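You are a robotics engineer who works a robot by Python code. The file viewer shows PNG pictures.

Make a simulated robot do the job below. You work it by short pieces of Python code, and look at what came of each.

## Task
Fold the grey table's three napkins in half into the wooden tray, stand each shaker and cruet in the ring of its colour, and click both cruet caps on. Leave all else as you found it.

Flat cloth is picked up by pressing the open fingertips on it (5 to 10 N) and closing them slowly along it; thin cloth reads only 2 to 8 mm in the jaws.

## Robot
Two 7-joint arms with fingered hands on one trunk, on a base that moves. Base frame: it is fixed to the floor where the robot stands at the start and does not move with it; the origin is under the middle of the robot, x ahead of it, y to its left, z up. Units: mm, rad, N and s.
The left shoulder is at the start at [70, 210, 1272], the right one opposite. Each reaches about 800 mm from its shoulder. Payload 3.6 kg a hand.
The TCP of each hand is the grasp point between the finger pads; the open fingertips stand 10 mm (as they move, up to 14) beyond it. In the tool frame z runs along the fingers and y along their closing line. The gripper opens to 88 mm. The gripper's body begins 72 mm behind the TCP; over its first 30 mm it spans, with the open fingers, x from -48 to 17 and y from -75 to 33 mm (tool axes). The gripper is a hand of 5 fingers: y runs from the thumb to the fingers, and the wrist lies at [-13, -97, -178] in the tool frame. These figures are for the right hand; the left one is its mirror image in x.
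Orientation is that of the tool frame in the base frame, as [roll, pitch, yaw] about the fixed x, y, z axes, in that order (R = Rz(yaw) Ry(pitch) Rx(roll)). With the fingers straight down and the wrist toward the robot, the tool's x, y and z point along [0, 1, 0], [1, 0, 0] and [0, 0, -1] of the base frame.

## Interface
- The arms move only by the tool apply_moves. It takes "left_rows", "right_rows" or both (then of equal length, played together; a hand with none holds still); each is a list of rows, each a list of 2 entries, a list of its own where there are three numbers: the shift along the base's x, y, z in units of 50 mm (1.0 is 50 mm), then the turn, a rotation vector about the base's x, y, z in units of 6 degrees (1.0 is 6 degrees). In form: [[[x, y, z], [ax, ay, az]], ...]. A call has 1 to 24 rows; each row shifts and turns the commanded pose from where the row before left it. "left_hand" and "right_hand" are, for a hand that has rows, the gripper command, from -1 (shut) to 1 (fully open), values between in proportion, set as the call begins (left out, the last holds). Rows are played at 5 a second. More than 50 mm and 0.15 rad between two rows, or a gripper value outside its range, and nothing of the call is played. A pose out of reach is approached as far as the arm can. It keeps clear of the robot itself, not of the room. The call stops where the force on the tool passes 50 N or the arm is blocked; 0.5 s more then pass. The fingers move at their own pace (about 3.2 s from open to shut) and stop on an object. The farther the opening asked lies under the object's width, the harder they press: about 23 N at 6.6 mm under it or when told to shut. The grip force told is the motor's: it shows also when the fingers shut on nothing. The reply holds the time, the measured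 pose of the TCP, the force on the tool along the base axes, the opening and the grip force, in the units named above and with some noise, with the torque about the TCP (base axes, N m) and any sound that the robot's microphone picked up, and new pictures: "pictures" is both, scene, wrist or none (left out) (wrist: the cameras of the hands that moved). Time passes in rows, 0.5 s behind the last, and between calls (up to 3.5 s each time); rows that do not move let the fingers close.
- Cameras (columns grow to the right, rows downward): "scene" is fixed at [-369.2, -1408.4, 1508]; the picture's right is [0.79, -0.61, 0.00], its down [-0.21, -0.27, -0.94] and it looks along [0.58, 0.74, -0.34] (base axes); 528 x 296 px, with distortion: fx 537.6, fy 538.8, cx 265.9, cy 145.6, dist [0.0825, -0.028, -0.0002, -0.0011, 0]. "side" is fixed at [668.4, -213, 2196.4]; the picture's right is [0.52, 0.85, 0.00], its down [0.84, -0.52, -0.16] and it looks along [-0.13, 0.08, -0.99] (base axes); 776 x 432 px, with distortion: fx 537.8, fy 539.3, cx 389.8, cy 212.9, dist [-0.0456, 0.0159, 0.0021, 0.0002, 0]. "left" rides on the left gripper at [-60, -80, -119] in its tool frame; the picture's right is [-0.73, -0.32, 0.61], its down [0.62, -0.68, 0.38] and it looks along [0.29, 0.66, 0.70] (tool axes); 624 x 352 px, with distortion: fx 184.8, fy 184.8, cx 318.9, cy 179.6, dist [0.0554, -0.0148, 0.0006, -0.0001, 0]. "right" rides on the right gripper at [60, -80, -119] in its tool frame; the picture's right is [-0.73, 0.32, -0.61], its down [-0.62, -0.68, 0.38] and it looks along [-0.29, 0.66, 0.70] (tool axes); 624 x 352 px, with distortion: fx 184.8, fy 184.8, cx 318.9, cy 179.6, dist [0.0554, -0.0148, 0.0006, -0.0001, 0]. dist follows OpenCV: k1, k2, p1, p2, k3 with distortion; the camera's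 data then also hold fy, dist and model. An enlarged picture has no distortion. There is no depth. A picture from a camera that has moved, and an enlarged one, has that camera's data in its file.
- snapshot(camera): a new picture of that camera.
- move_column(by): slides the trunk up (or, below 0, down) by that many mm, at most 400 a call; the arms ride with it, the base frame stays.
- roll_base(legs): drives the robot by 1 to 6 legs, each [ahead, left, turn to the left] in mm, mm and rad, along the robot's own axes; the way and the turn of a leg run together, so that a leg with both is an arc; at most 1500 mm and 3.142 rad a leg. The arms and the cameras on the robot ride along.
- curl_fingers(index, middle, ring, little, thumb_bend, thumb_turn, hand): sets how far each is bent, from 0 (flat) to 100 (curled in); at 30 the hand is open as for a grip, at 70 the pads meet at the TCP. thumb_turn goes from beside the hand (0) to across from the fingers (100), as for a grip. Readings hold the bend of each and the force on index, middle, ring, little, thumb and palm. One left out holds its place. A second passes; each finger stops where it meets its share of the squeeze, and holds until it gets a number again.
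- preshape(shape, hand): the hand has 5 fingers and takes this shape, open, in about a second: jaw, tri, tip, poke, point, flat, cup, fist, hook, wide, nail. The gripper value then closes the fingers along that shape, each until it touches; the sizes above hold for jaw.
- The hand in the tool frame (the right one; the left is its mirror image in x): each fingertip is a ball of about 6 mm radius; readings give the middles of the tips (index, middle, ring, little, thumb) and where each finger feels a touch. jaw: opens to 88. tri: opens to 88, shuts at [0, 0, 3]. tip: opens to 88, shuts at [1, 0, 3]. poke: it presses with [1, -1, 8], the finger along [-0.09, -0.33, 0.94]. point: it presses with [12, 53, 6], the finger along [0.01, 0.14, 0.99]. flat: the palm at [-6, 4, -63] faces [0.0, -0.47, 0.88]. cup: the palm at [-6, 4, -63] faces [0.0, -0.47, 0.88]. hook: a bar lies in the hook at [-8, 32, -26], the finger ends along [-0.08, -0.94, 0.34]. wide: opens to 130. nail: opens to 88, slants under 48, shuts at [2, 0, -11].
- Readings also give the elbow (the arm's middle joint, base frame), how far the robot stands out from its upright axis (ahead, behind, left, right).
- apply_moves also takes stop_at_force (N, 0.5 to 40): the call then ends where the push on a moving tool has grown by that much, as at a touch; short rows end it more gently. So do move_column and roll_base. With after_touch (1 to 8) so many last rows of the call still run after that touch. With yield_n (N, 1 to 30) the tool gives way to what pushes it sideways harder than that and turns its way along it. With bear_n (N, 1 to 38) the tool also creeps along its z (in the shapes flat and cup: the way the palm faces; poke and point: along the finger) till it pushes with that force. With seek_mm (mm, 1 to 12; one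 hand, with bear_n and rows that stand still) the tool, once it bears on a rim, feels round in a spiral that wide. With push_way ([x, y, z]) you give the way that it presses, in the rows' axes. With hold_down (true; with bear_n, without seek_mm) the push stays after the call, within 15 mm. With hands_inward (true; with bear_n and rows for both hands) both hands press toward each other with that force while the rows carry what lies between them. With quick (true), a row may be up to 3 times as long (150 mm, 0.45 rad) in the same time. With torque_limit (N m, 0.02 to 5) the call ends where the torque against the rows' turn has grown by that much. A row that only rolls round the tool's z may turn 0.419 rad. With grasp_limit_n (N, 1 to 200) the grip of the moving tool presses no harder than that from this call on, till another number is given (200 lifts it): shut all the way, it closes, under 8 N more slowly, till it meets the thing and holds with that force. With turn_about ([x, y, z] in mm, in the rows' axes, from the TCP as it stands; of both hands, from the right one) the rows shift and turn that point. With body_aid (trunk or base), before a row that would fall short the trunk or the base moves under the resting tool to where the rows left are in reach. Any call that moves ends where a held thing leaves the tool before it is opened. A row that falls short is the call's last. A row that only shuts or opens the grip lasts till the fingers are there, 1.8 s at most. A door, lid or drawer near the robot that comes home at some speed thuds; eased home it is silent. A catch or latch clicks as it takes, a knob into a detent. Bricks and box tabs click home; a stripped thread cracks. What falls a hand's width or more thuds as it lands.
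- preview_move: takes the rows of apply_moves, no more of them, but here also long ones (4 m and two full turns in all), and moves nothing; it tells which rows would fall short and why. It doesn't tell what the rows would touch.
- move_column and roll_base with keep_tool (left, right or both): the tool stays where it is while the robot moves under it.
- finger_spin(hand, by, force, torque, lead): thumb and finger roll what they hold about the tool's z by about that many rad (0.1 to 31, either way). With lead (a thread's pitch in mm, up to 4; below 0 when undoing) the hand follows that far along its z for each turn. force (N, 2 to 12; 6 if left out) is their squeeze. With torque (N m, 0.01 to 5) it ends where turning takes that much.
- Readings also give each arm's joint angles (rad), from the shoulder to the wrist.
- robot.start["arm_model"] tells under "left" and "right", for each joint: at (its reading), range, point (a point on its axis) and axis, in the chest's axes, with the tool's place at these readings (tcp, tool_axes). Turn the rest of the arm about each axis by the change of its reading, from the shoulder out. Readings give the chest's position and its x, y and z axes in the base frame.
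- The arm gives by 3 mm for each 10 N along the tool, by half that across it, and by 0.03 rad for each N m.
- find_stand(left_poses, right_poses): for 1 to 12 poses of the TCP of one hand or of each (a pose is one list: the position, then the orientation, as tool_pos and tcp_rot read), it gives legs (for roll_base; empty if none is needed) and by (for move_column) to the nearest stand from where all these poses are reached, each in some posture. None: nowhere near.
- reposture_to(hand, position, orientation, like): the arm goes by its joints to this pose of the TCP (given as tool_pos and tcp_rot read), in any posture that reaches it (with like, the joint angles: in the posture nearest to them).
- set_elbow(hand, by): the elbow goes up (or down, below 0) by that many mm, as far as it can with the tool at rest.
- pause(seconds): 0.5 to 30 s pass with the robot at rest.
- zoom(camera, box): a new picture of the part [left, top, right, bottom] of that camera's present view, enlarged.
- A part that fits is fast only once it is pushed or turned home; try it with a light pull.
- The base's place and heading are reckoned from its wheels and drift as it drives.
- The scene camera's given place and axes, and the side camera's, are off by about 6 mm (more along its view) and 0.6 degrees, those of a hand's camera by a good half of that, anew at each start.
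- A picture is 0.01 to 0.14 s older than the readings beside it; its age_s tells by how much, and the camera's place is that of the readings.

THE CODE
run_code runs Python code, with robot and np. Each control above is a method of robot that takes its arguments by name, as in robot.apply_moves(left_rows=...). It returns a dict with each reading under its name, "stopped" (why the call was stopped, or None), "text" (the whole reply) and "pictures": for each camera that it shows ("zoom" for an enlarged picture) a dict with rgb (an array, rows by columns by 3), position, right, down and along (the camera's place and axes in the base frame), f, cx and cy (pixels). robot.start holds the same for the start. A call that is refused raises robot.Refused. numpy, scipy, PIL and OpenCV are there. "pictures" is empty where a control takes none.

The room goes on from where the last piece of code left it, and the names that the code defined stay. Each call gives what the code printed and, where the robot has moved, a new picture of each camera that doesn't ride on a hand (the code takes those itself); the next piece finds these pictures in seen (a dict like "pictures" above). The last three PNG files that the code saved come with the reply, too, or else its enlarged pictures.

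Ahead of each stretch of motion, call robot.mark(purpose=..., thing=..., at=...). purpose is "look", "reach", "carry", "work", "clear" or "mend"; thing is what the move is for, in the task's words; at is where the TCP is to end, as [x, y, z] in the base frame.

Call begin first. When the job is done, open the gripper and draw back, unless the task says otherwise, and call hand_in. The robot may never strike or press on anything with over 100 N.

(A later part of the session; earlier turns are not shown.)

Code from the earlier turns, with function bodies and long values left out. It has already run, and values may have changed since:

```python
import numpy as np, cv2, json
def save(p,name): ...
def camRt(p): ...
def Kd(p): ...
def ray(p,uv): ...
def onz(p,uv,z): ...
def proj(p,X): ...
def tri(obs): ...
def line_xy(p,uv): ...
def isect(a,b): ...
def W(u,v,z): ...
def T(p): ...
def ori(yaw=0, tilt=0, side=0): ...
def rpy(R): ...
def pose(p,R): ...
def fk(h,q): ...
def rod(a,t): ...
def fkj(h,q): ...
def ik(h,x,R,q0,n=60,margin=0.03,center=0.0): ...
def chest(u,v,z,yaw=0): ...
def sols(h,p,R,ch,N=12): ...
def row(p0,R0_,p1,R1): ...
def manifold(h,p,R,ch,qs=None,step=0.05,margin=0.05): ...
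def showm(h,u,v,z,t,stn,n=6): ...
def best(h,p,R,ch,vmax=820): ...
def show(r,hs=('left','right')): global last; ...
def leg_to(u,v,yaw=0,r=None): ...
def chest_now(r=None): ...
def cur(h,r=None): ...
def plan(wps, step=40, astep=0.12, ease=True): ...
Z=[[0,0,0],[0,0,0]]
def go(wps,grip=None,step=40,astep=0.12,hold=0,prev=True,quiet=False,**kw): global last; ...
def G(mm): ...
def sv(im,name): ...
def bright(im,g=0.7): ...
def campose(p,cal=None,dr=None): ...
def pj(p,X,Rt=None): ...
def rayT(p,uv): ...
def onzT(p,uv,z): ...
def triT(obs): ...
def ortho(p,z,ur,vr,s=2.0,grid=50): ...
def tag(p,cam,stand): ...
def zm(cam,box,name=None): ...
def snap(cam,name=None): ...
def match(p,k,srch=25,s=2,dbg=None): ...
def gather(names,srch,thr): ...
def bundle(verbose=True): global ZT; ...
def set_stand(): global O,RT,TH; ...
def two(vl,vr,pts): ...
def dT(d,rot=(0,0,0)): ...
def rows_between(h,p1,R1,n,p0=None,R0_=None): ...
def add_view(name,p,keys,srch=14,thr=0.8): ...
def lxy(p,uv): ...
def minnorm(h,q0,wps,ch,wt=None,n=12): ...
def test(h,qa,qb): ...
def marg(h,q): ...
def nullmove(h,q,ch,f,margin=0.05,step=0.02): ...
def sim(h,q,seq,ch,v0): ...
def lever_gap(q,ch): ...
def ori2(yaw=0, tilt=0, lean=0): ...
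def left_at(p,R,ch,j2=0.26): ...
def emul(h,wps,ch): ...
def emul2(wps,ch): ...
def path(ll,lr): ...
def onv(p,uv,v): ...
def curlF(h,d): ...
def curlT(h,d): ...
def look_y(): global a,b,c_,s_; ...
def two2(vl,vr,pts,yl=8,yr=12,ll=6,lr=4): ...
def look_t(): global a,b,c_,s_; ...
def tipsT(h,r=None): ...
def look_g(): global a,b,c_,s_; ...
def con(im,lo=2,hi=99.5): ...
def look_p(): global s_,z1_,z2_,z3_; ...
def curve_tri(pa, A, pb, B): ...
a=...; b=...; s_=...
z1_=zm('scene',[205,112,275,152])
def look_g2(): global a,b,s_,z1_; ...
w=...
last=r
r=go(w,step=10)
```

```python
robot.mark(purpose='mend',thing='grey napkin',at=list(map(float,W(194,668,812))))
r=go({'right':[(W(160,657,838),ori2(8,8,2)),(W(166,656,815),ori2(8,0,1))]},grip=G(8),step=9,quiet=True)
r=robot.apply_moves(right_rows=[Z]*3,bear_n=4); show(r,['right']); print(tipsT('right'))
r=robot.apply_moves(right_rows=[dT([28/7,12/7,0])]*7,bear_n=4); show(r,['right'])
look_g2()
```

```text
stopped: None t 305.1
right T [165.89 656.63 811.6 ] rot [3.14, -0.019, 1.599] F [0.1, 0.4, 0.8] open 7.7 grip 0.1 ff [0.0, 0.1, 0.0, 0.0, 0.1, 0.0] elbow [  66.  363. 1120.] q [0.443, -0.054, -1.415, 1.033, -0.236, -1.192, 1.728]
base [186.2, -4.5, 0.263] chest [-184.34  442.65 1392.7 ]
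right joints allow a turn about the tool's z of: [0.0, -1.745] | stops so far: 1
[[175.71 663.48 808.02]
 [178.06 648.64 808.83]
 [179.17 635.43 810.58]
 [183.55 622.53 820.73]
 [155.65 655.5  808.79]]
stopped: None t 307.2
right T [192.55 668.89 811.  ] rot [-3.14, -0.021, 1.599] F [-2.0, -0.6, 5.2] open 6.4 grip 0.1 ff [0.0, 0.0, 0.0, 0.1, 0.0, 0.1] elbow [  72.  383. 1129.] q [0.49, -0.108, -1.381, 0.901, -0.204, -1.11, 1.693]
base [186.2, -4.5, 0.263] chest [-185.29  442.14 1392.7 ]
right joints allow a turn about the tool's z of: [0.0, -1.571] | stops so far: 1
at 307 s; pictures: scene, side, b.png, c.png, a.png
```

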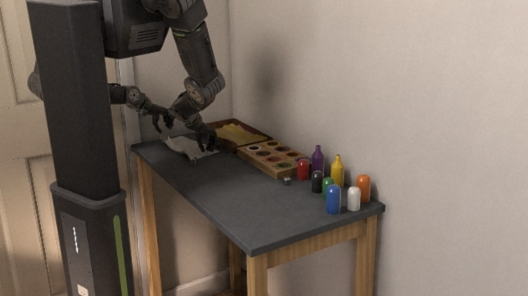

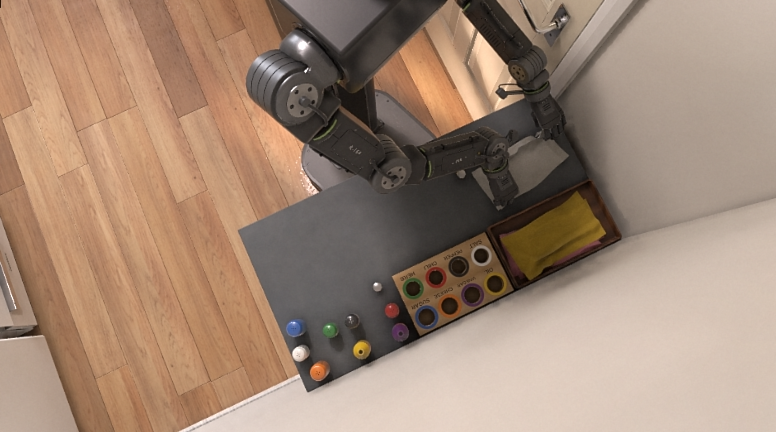

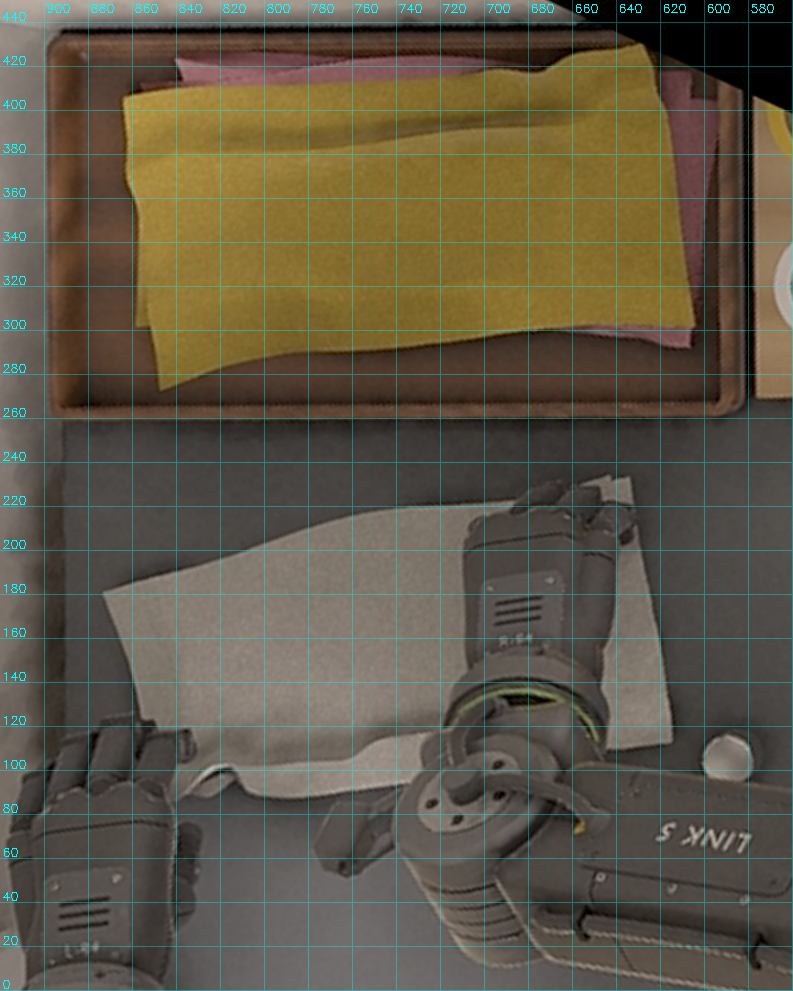

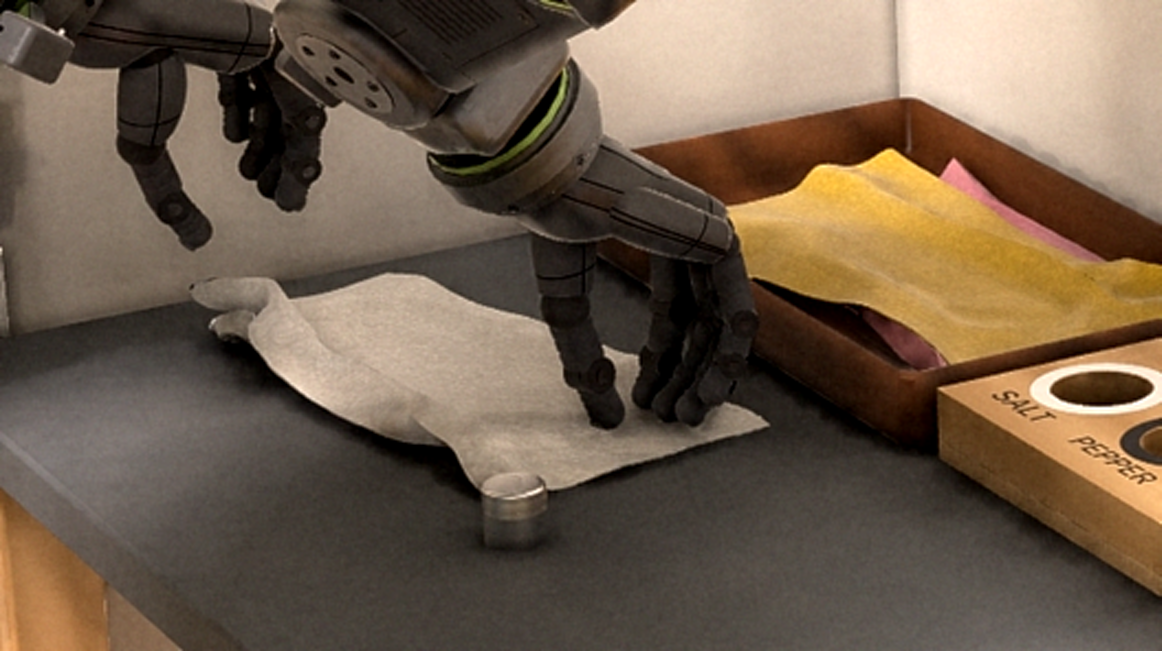

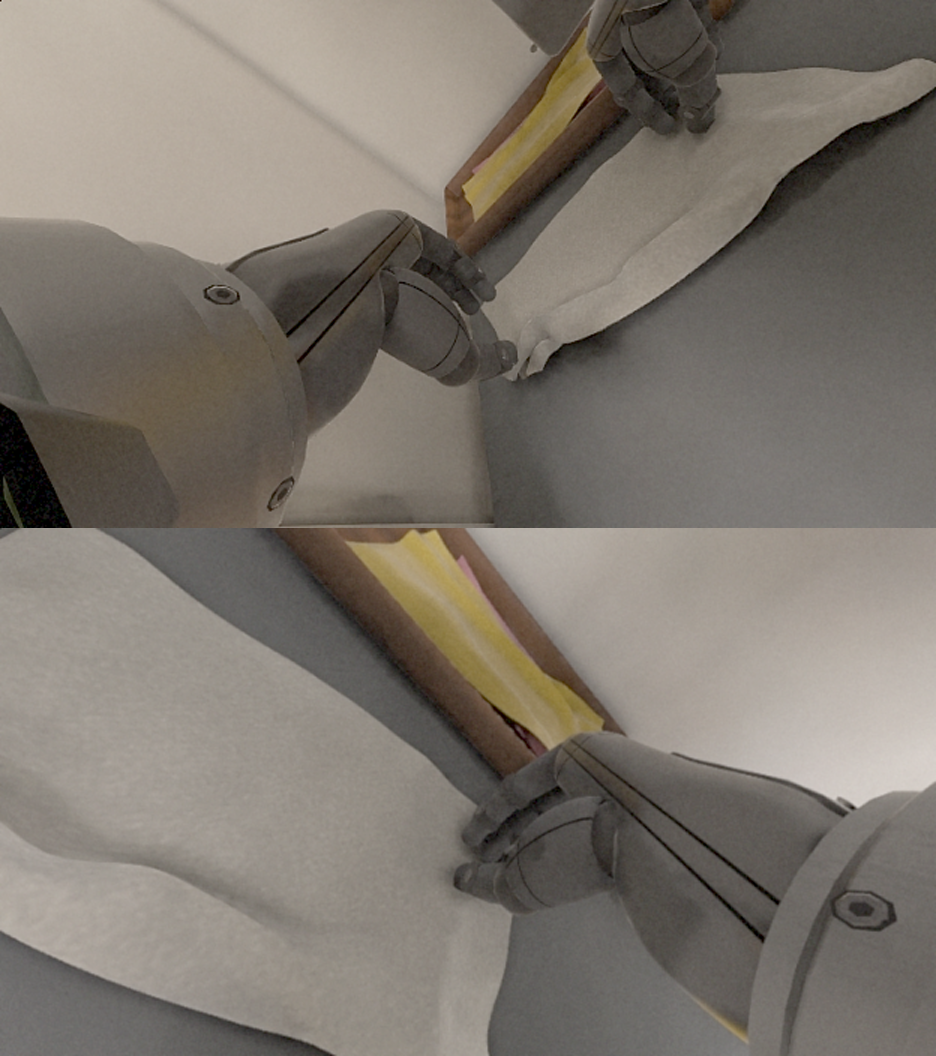

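```python
robot.mark(purpose='mend',thing='grey napkin',at=list(map(float,W(118,652,848))))
r=go({'right':[(W(192,668,826),ori2(8,3,2)),(W(160,661,846),ori2(8,10,2)),(W(120,652,848),ori2(8,14,2))]},step=[8,18,18],quiet=True)
r=go({'left':[(W(92,806,850),ori2(8,12,5))],'right':[(W(116,650,846),ori2(8,14,2))]},grip=G(30),step=6)
look_g2()
```

```text
stopped: None t 311.0
left T [ 91.74 805.97 849.8 ] rot [2.931, -0.085, 1.612] F [0.2, -1.2, -0.7] open 31.5 grip 0.0 ff [0.1, 0.0, 0.1, 0.0, 0.0, 0.0] elbow [-298.  689. 1103.] q [-0.375, 0.206, -0.017, 1.707, 0.36, -0.475, -0.33]
right T [116.4  649.36 846.5 ] rot [2.901, -0.034, 1.602] F [-0.5, -1.0, -0.9] open 30.4 grip 0.0 ff [0.1, 0.0, 0.1, 0.0, 0.0, 0.0] elbow [  28.  341. 1102.] q [0.295, -0.033, -1.477, 1.222, -0.6, -1.414, 1.843]
base [186.2, -4.5, 0.263] chest [-184.69  442.21 1392.9 ]
left joints allow a turn about the tool's z of: [4.887, -0.349] | right joints allow a turn about the tool's z of: [0.0, -2.094] | stops so far: 1
at 311 s; pictures: scene, side, b.png, c.png, a.png
```

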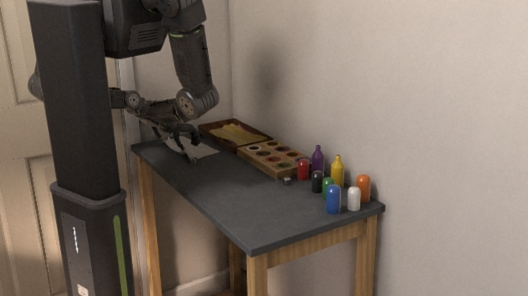

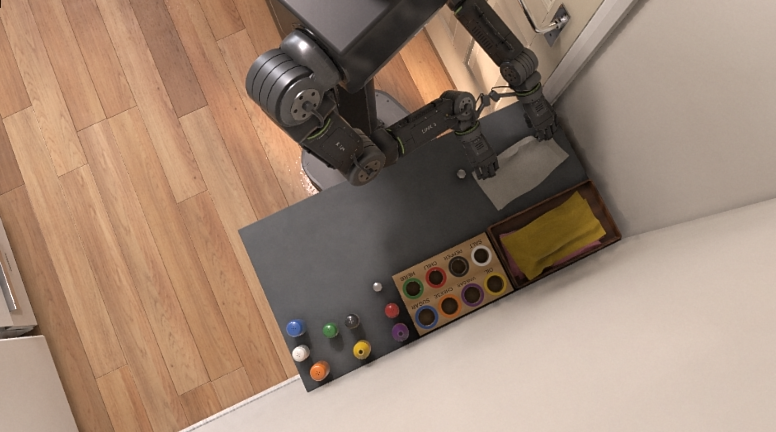

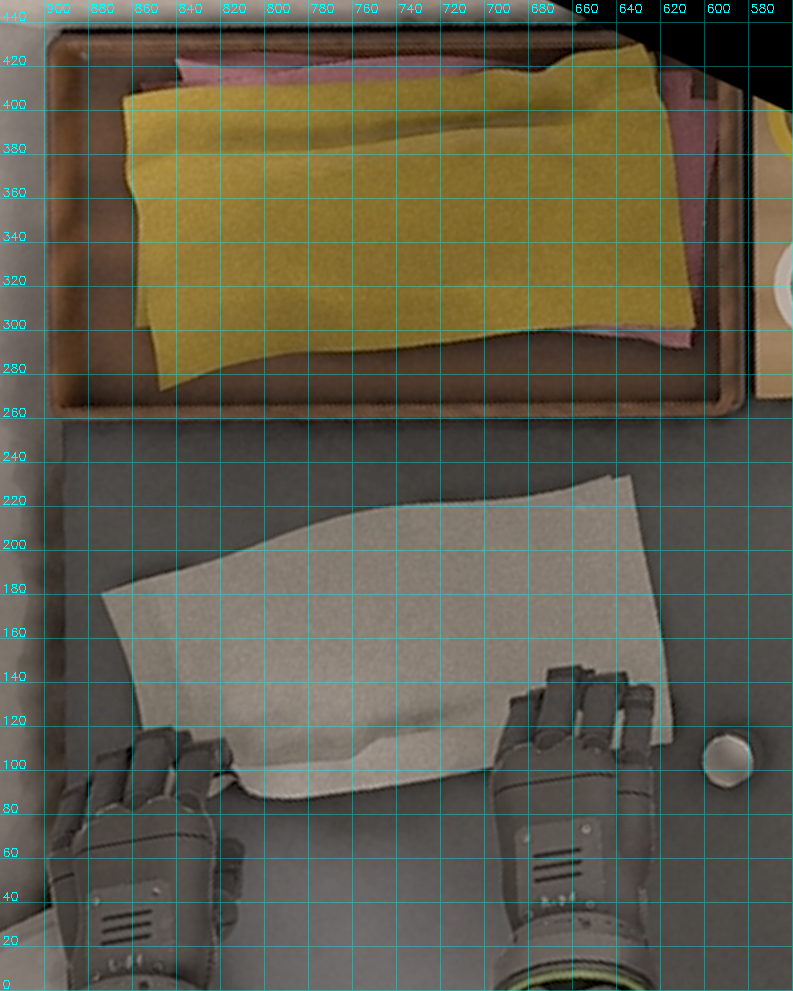

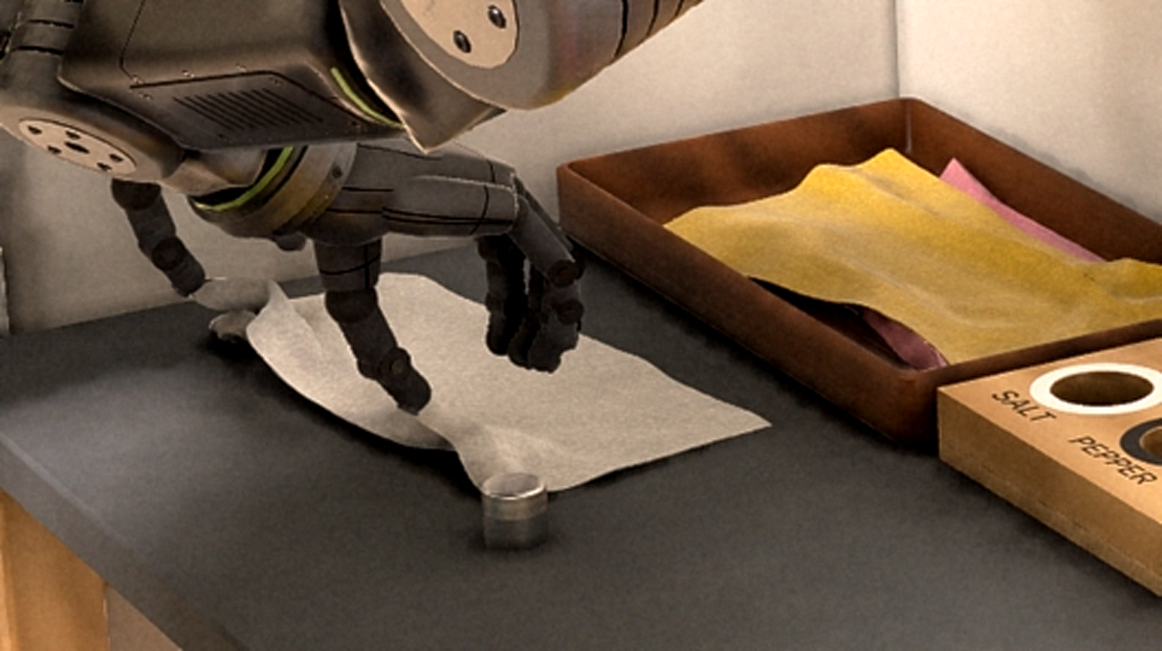

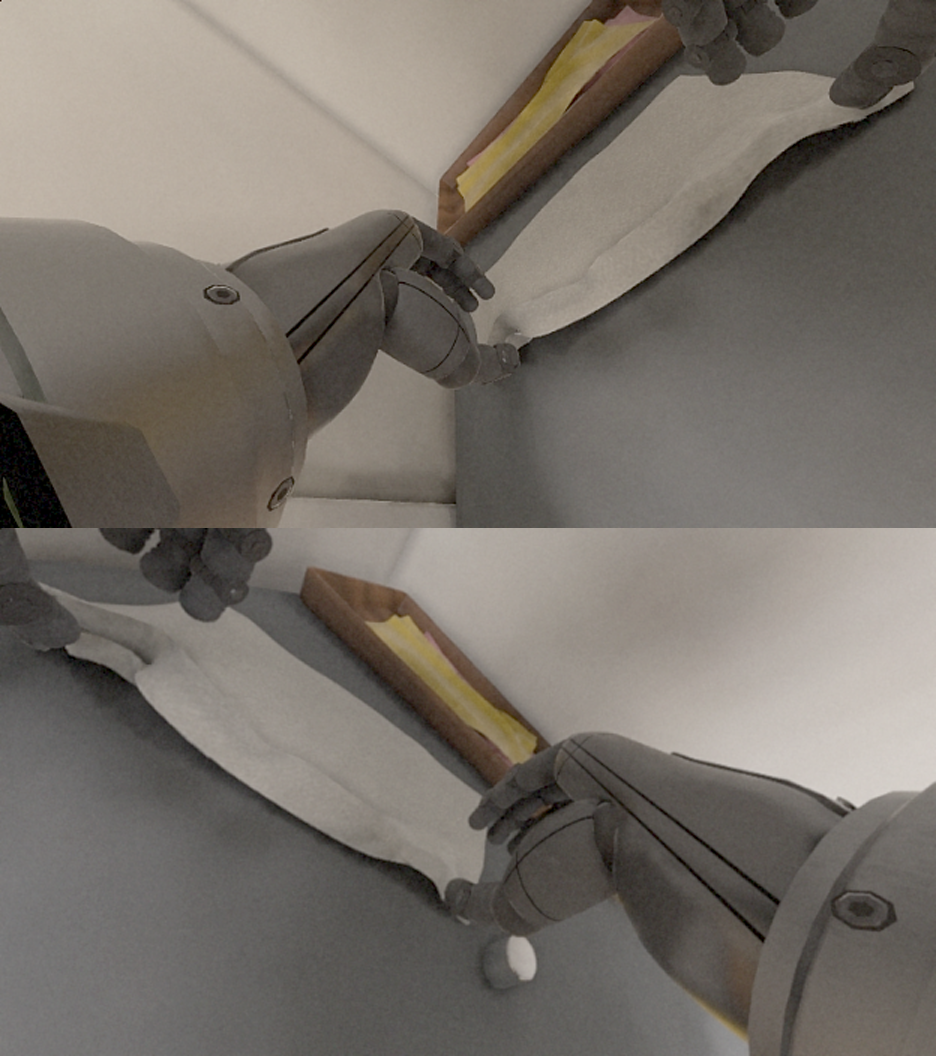

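```python
z2_=zm('right',[10,10,330,280]); z3_=zm('left',[300,30,624,260])
sv(np.vstack([cv2.resize(con(z_['rgb']),None,fx=1.8,fy=1.8,interpolation=cv2.INTER_CUBIC) for z_ in (z3_,z2_)]),'a.png')
z4_=zm('right',[20,25,170,130]); sv(cv2.resize(con(z4_['rgb']),None,fx=1.8,fy=1.8,interpolation=cv2.INTER_CUBIC),'b.png')
z1_=zm('scene',[155,130,205,160]); sv(cv2.resize(con(z1_['rgb']),None,fx=2.2,fy=2.2,interpolation=cv2.INTER_CUBIC),'c.png')
# lower outline of the tube, from both hand cameras
A=np.array([(530,339),(570,323),(620,292),(680,250),(730,212),(760,170),(790,145),(850,122),(912,88)])/1.5
B=np.array([(137,690-528),(170,728-528),(215,762-528),(270,800-528),(325,832-528),(370,855-528),(410,866-528),(432,880-528),(445,898-528)])/1.5
print(curve_tri(a,A,b,B))
```

```text
[(array([ 96., 806., 808.]), np.float64(0.8), 0), (array([ 77., 767., 833.]), np.float64(0.0), 29), (array([ -57.,  708., 1026.]), np.float64(0.0), 192), (array([ 72., 713., 845.]), np.float64(0.0), 107), (array([-220.,  793., 1235.]), np.float64(0.0), 229), (array([ 29., 706., 910.]), np.float64(0.0), 63), (array([ 28., 704., 913.]), np.float64(0.0), 65), (array([ 34., 695., 905.]), np.float64(0.6), 119), (array([ 24., 698., 917.]), np.float64(1.3), 89)]
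at 311 s; pictures: a.png, b.png, c.png
```

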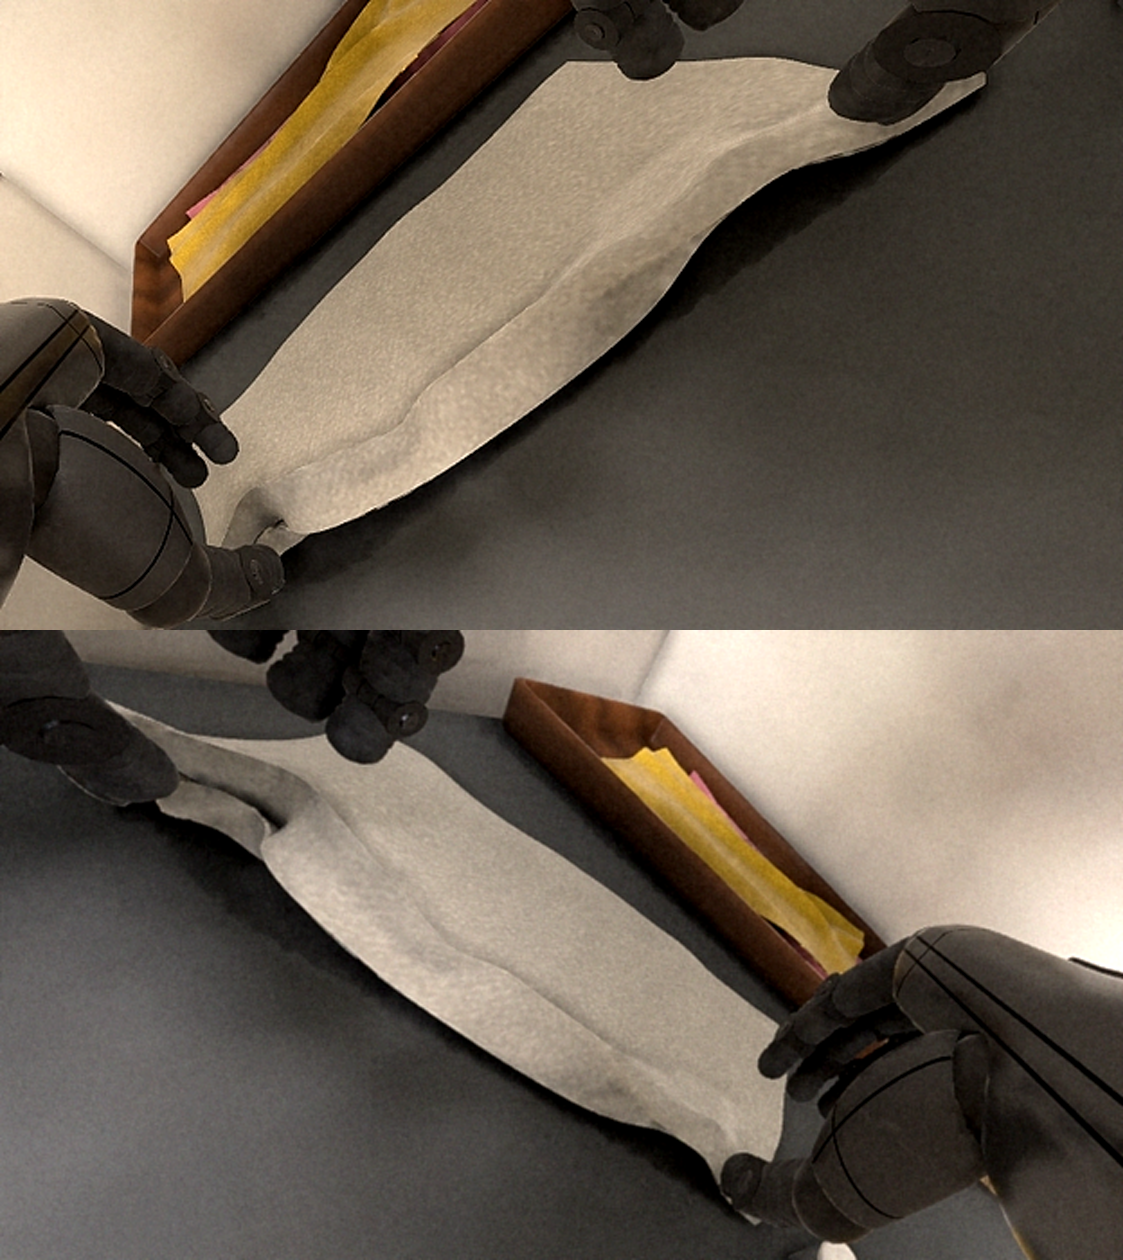

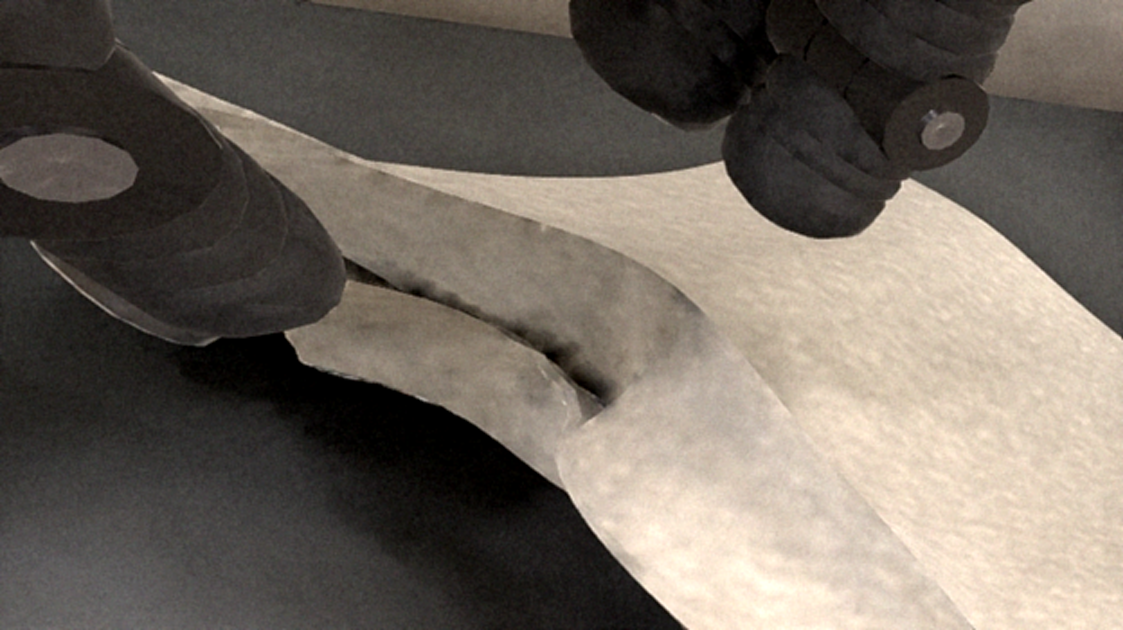

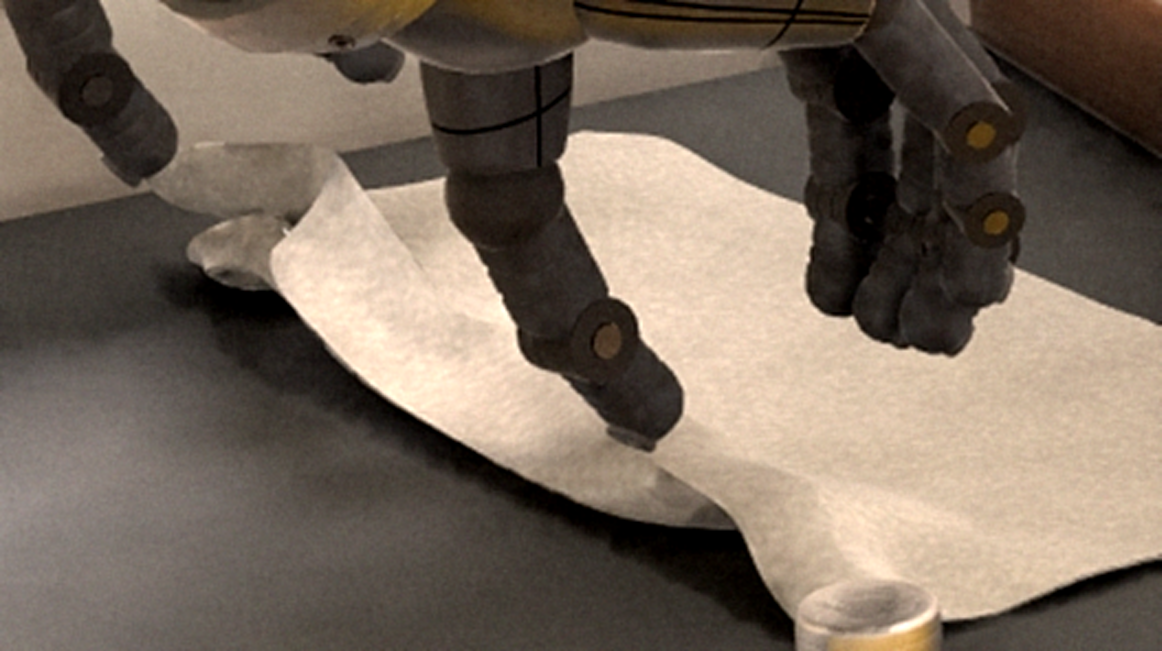

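```python
robot.mark(purpose='reach',thing='grey napkin',at=list(map(float,W(100,803,811))))
RL=ori2(8,3,2.5); RR=ori2(8,4,3)
w={'left':[(W(98,804,832),ori2(8,6,3)),(W(99,804,814),RL)],'right':[(W(115,651,832),ori2(8,8,3)),(W(115,651,814),RR)]}
r=go(w,grip={'left':G(38),'right':G(36)},step=7,stop_at_force=6,quiet=True)
if r:
    r=robot.apply_moves(left_rows=[Z]*4,right_rows=[Z]*4,bear_n=4); show(r); print(tipsT('left')); print(tipsT('right')); print(lever_gap(np.array(last['left_joint angles']),chest_now()))
    look_g2()
```

```text
stopped: None t 314.9
left T [ 99.28 803.52 811.8 ] rot [3.089, -0.04, 1.599] F [-0.7, -1.2, 6.9] open 38.3 grip 0.0 ff [0.0, 0.0, 0.0, 0.0, 7.1, 0.1] elbow [-263.  707. 1095.] q [-0.243, 0.223, -0.079, 1.541, 0.337, -0.59, -0.258]
right T [114.14 651.42 811.7 ] rot [3.075, -0.054, 1.594] F [-0.3, -0.1, 7.9] open 34.3 grip 0.2 ff [0.0, 0.0, 0.0, 0.0, 8.4, 0.1] elbow [  32.  350. 1104.] q [0.316, -0.054, -1.428, 1.117, -0.431, -1.264, 1.82]
base [186.2, -4.5, 0.263] chest [-185.77  441.07 1392.8 ]
left joints allow a turn about the tool's z of: [3.665, -0.349] | right joints allow a turn about the tool's z of: [0.0, -2.793] | stops so far: 1
[[124.62 802.3  810.31]
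 [123.65 815.4  810.38]
 [120.16 830.24 813.43]
 [120.63 842.37 825.25]
 [ 75.05 800.11 806.71]]
[[138.04 659.64 811.21]
 [139.73 644.99 809.79]
 [142.31 631.58 812.01]
 [144.15 618.21 820.81]
 [ 89.96 648.71 806.8 ]]
86.92337142388192
at 315 s; pictures: scene, side, b.png, c.png, a.png
```

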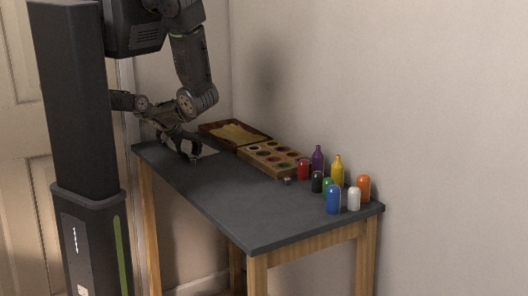

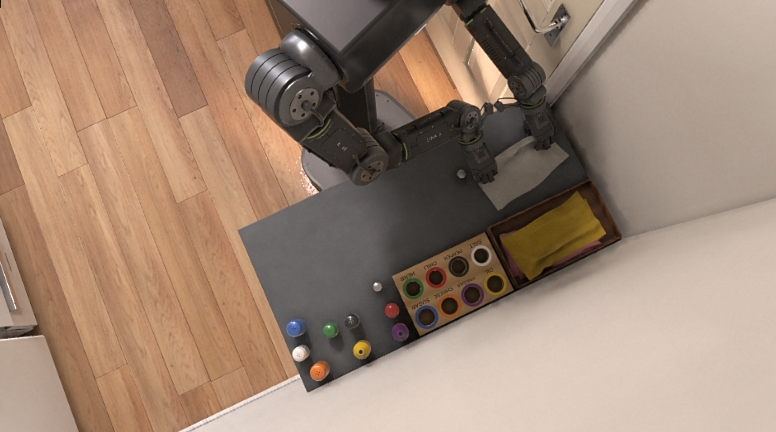

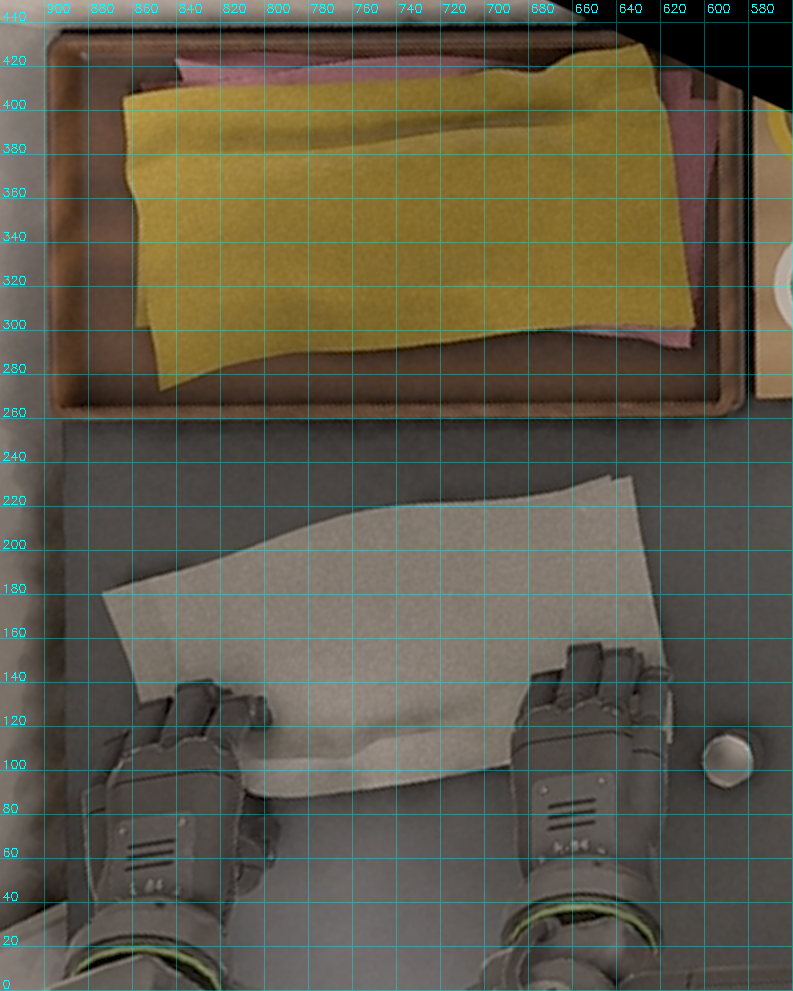

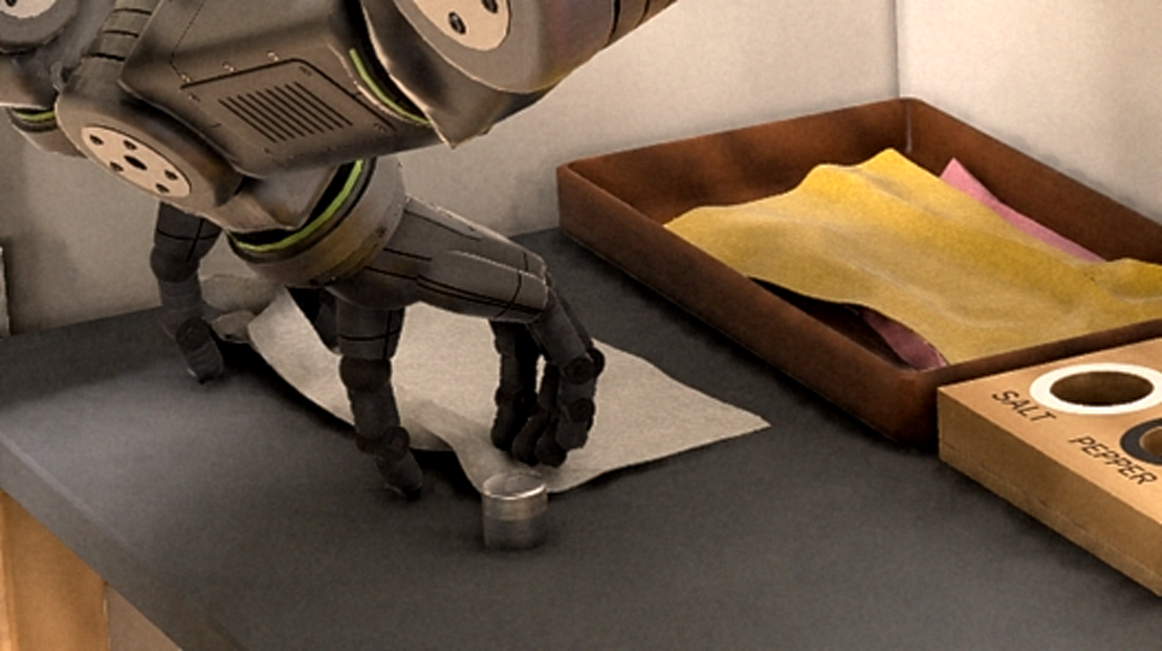

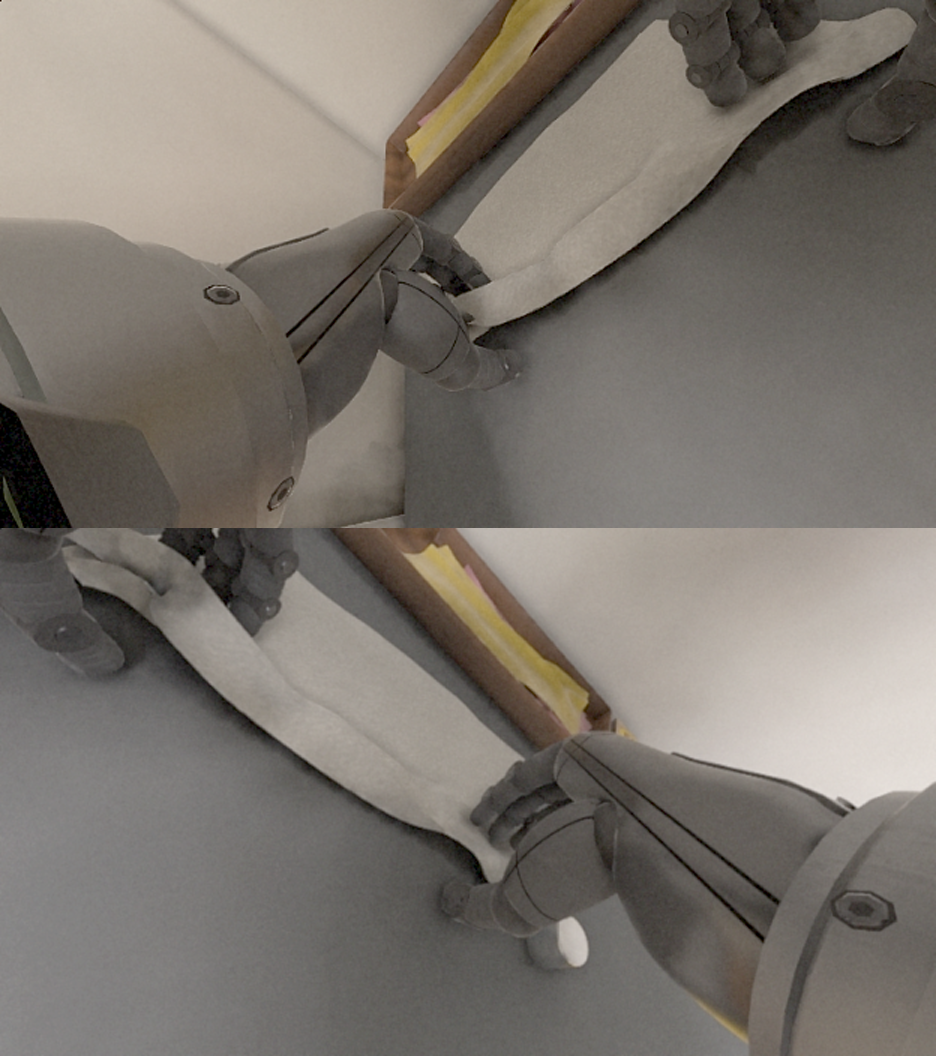

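```python
robot.mark(purpose='work',thing='grey napkin',at=list(map(float,W(107,804,811))))
def dTr(d,rot=(0,0,0)): return dT(d,rot)
lr=[dT([1.4,0.2,0],(0,0.3,0))]*6+[Z]*3; rr=[dT([1.8,0.25,0],(0,0.35,0))]*6+[Z]*3
r=robot.apply_moves(left_rows=lr,right_rows=rr,left_hand=-1,right_hand=-1,bear_n=3); show(r); print(tipsT('left')); print(tipsT('right'))
look_g2()
```

```text
stopped: None t 317.4
left T [107.29 804.75 811.4 ] rot [3.115, -0.042, 1.598] F [-0.8, -0.1, 2.3] open 0.0 grip 23.4 ff [0.0, 0.0, 0.0, 0.0, 0.9, 0.1] elbow [-253.  706. 1093.] q [-0.209, 0.209, -0.08, 1.525, 0.311, -0.635, -0.248]
right T [125.15 652.9  811.7 ] rot [3.105, -0.058, 1.594] F [-0.6, 0.1, 2.3] open 0.0 grip 22.8 ff [0.0, 0.1, 0.0, 0.0, 0.1, 0.0] elbow [  38.  348. 1106.] q [0.332, -0.044, -1.4, 1.121, -0.387, -1.237, 1.784]
base [186.2, -4.5, 0.263] chest [-185.18  442.05 1392.5 ]
left joints allow a turn about the tool's z of: [3.491, -0.349] | right joints allow a turn about the tool's z of: [0.0, -2.618] | stops so far: 1
[[111.06 799.73 806.74]
 [108.15 812.1  808.05]
 [102.33 827.25 812.42]
 [101.77 838.48 822.33]
 [100.62 803.92 808.32]]
[[125.33 658.13 809.23]
 [125.82 642.26 808.45]
 [127.22 628.7  810.24]
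 [129.9  616.86 820.1 ]
 [116.88 650.47 809.21]]
at 318 s; pictures: scene, side, b.png, c.png, a.png
```

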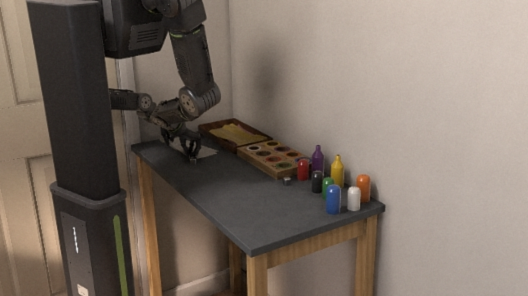

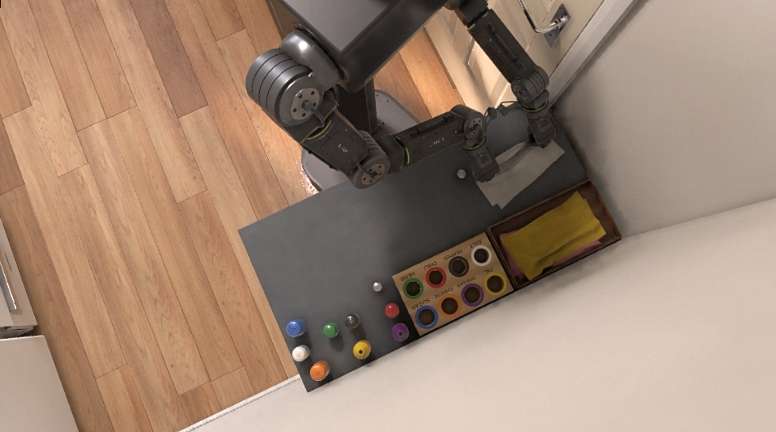

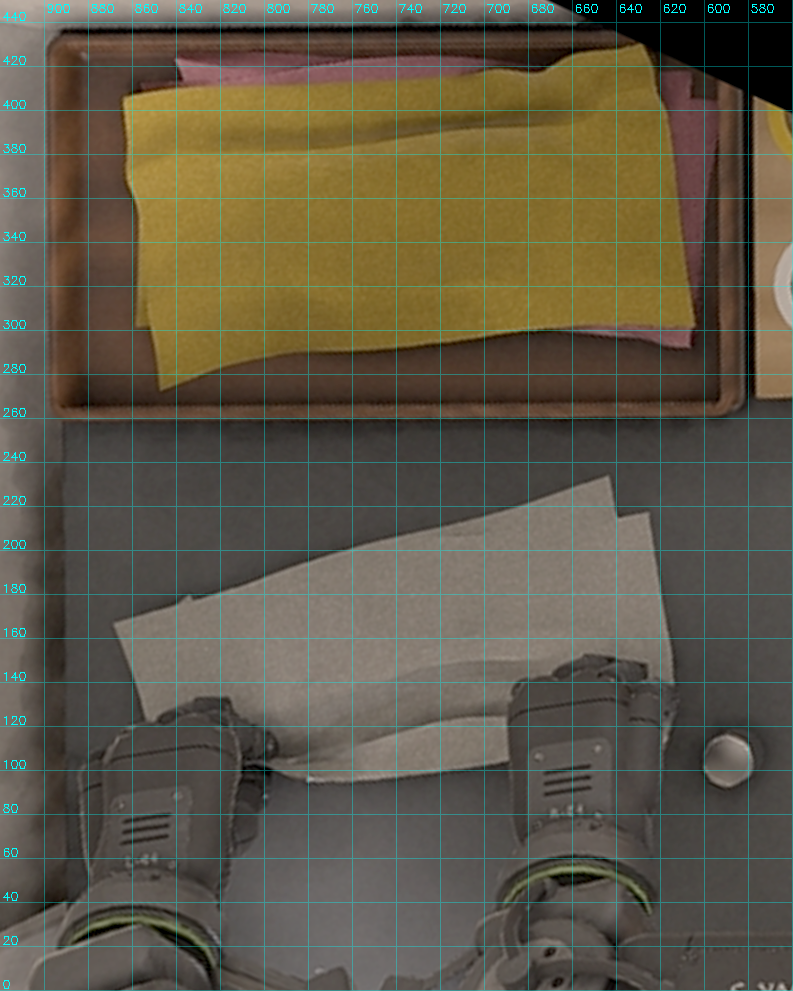

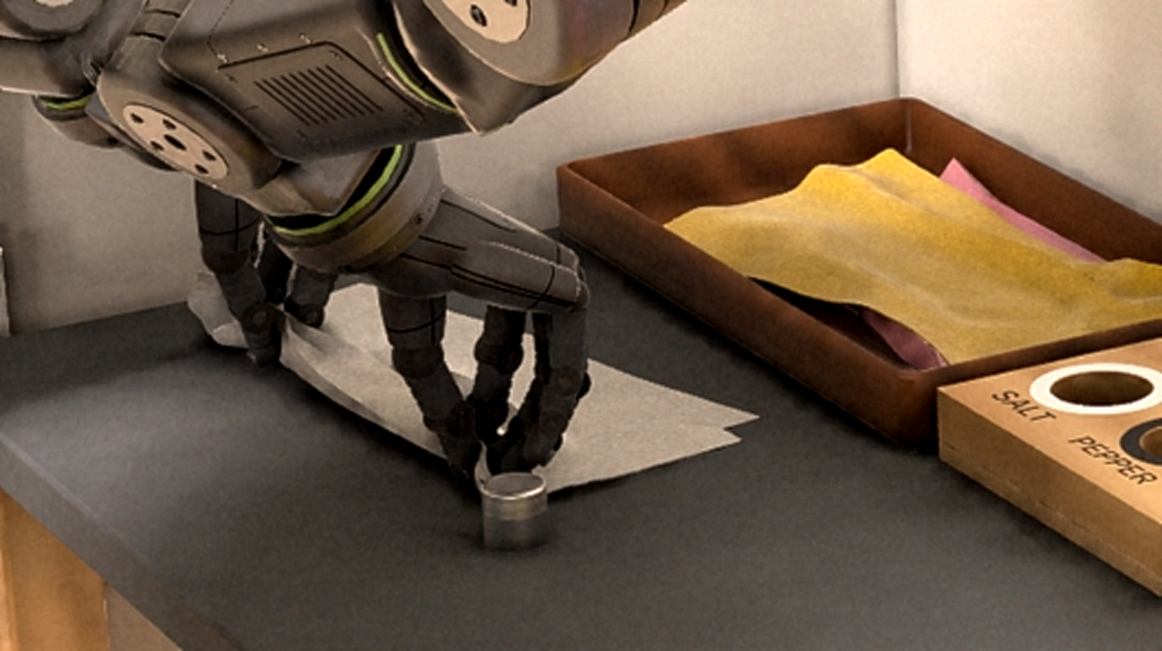

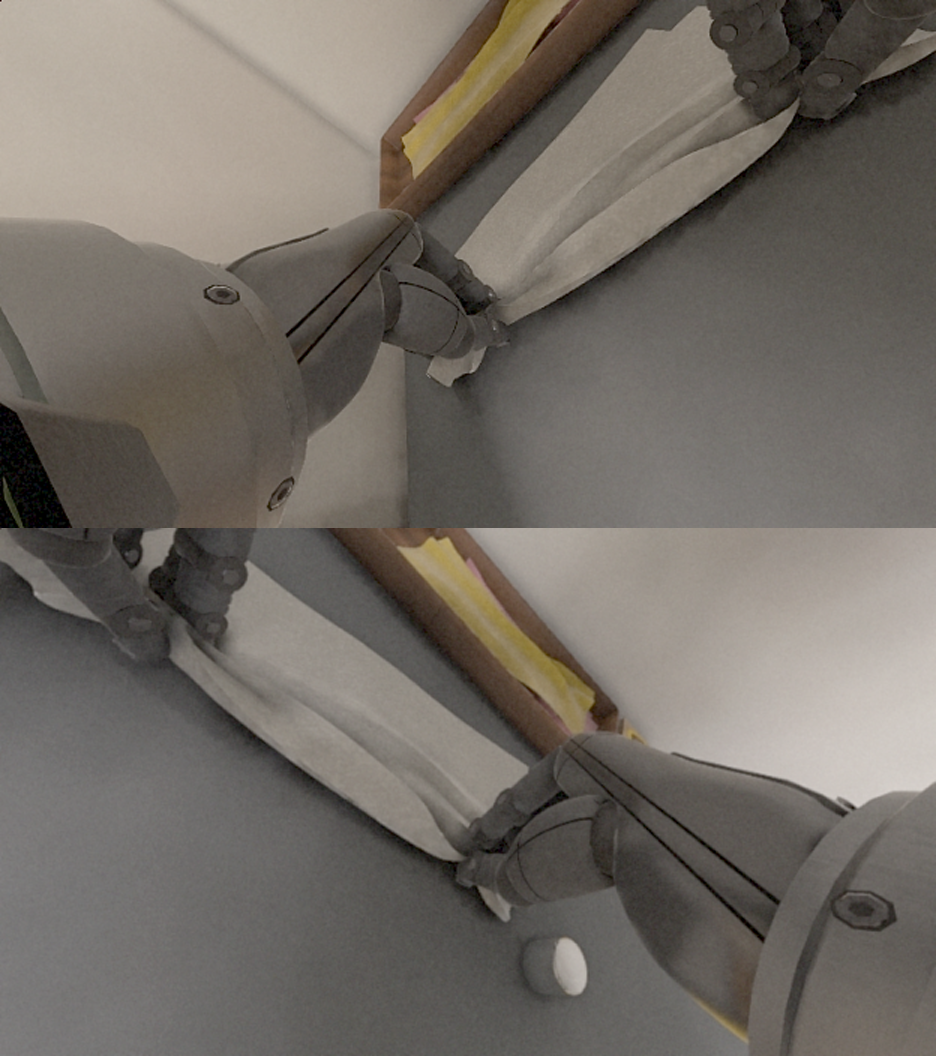

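```python
robot.mark(purpose='carry',thing='grey napkin',at=list(map(float,W(165,806,945))))
w={'left':[(W(108,804.5,822),ori2(8,3,2.5)),(W(125,804,865),ori2(7,10,3)),(W(168,806,945),ori2(5,20,3))],'right':[(W(126,653.5,822),ori2(8,5,3)),(W(137,653.5,865),ori2(9,14,3)),(W(168,654,945),ori2(11,26,3))]}
r=go(w,step=[5,12,18])
if r and r['stopped']: print('again'); 
def look_h():
    global z1_,a,b,s_
    z1_=zm('scene',[150,90,250,170]); sv(cv2.resize(con(z1_['rgb']),None,fx=2.2,fy=2.2,interpolation=cv2.INTER_CUBIC),'c.png')
    a=snap('left'); b=snap('right'); sv(np.vstack([cv2.resize(bright(x['rgb'],.55),None,fx=1.6,fy=1.6,interpolation=cv2.INTER_CUBIC) for x in (a,b)]),'a.png')
    s_=zm('side',[465,110,605,220]); sv(cv2.resize(con(s_['rgb']),None,fx=1.5,fy=1.5,interpolation=cv2.INTER_CUBIC),'b.png')
look_h()
```

```text
stopped: None t 321.0
left T [168.18 806.6  944.  ] rot [2.797, -0.053, 1.558] F [-0.3, -2.7, -1.4] open 0.0 grip 23.1 ff [0.0, 0.0, 0.0, 0.1, 0.0, 0.1] elbow [-265.  719. 1097.] q [-0.239, 0.262, -0.065, 1.871, 0.386, -0.623, -0.241]
right T [168.84 653.75 944.3 ] rot [2.691, -0.047, 1.67] F [-1.5, -0.8, -1.6] open 0.0 grip 23.3 ff [0.0, 0.1, 0.0, 0.1, 0.0, 0.0] elbow [ -10.  309. 1089.] q [0.103, 0.01, -1.131, 1.545, -0.979, -1.306, 1.477]
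base [186.2, -4.5, 0.263] chest [-184.43  442.54 1392.6 ]
left joints allow a turn about the tool's z of: [4.712, -0.349] | right joints allow a turn about the tool's z of: [0.175, -4.189] | stops so far: 1
at 322 s; pictures: scene, side, c.png, a.png, b.png
```

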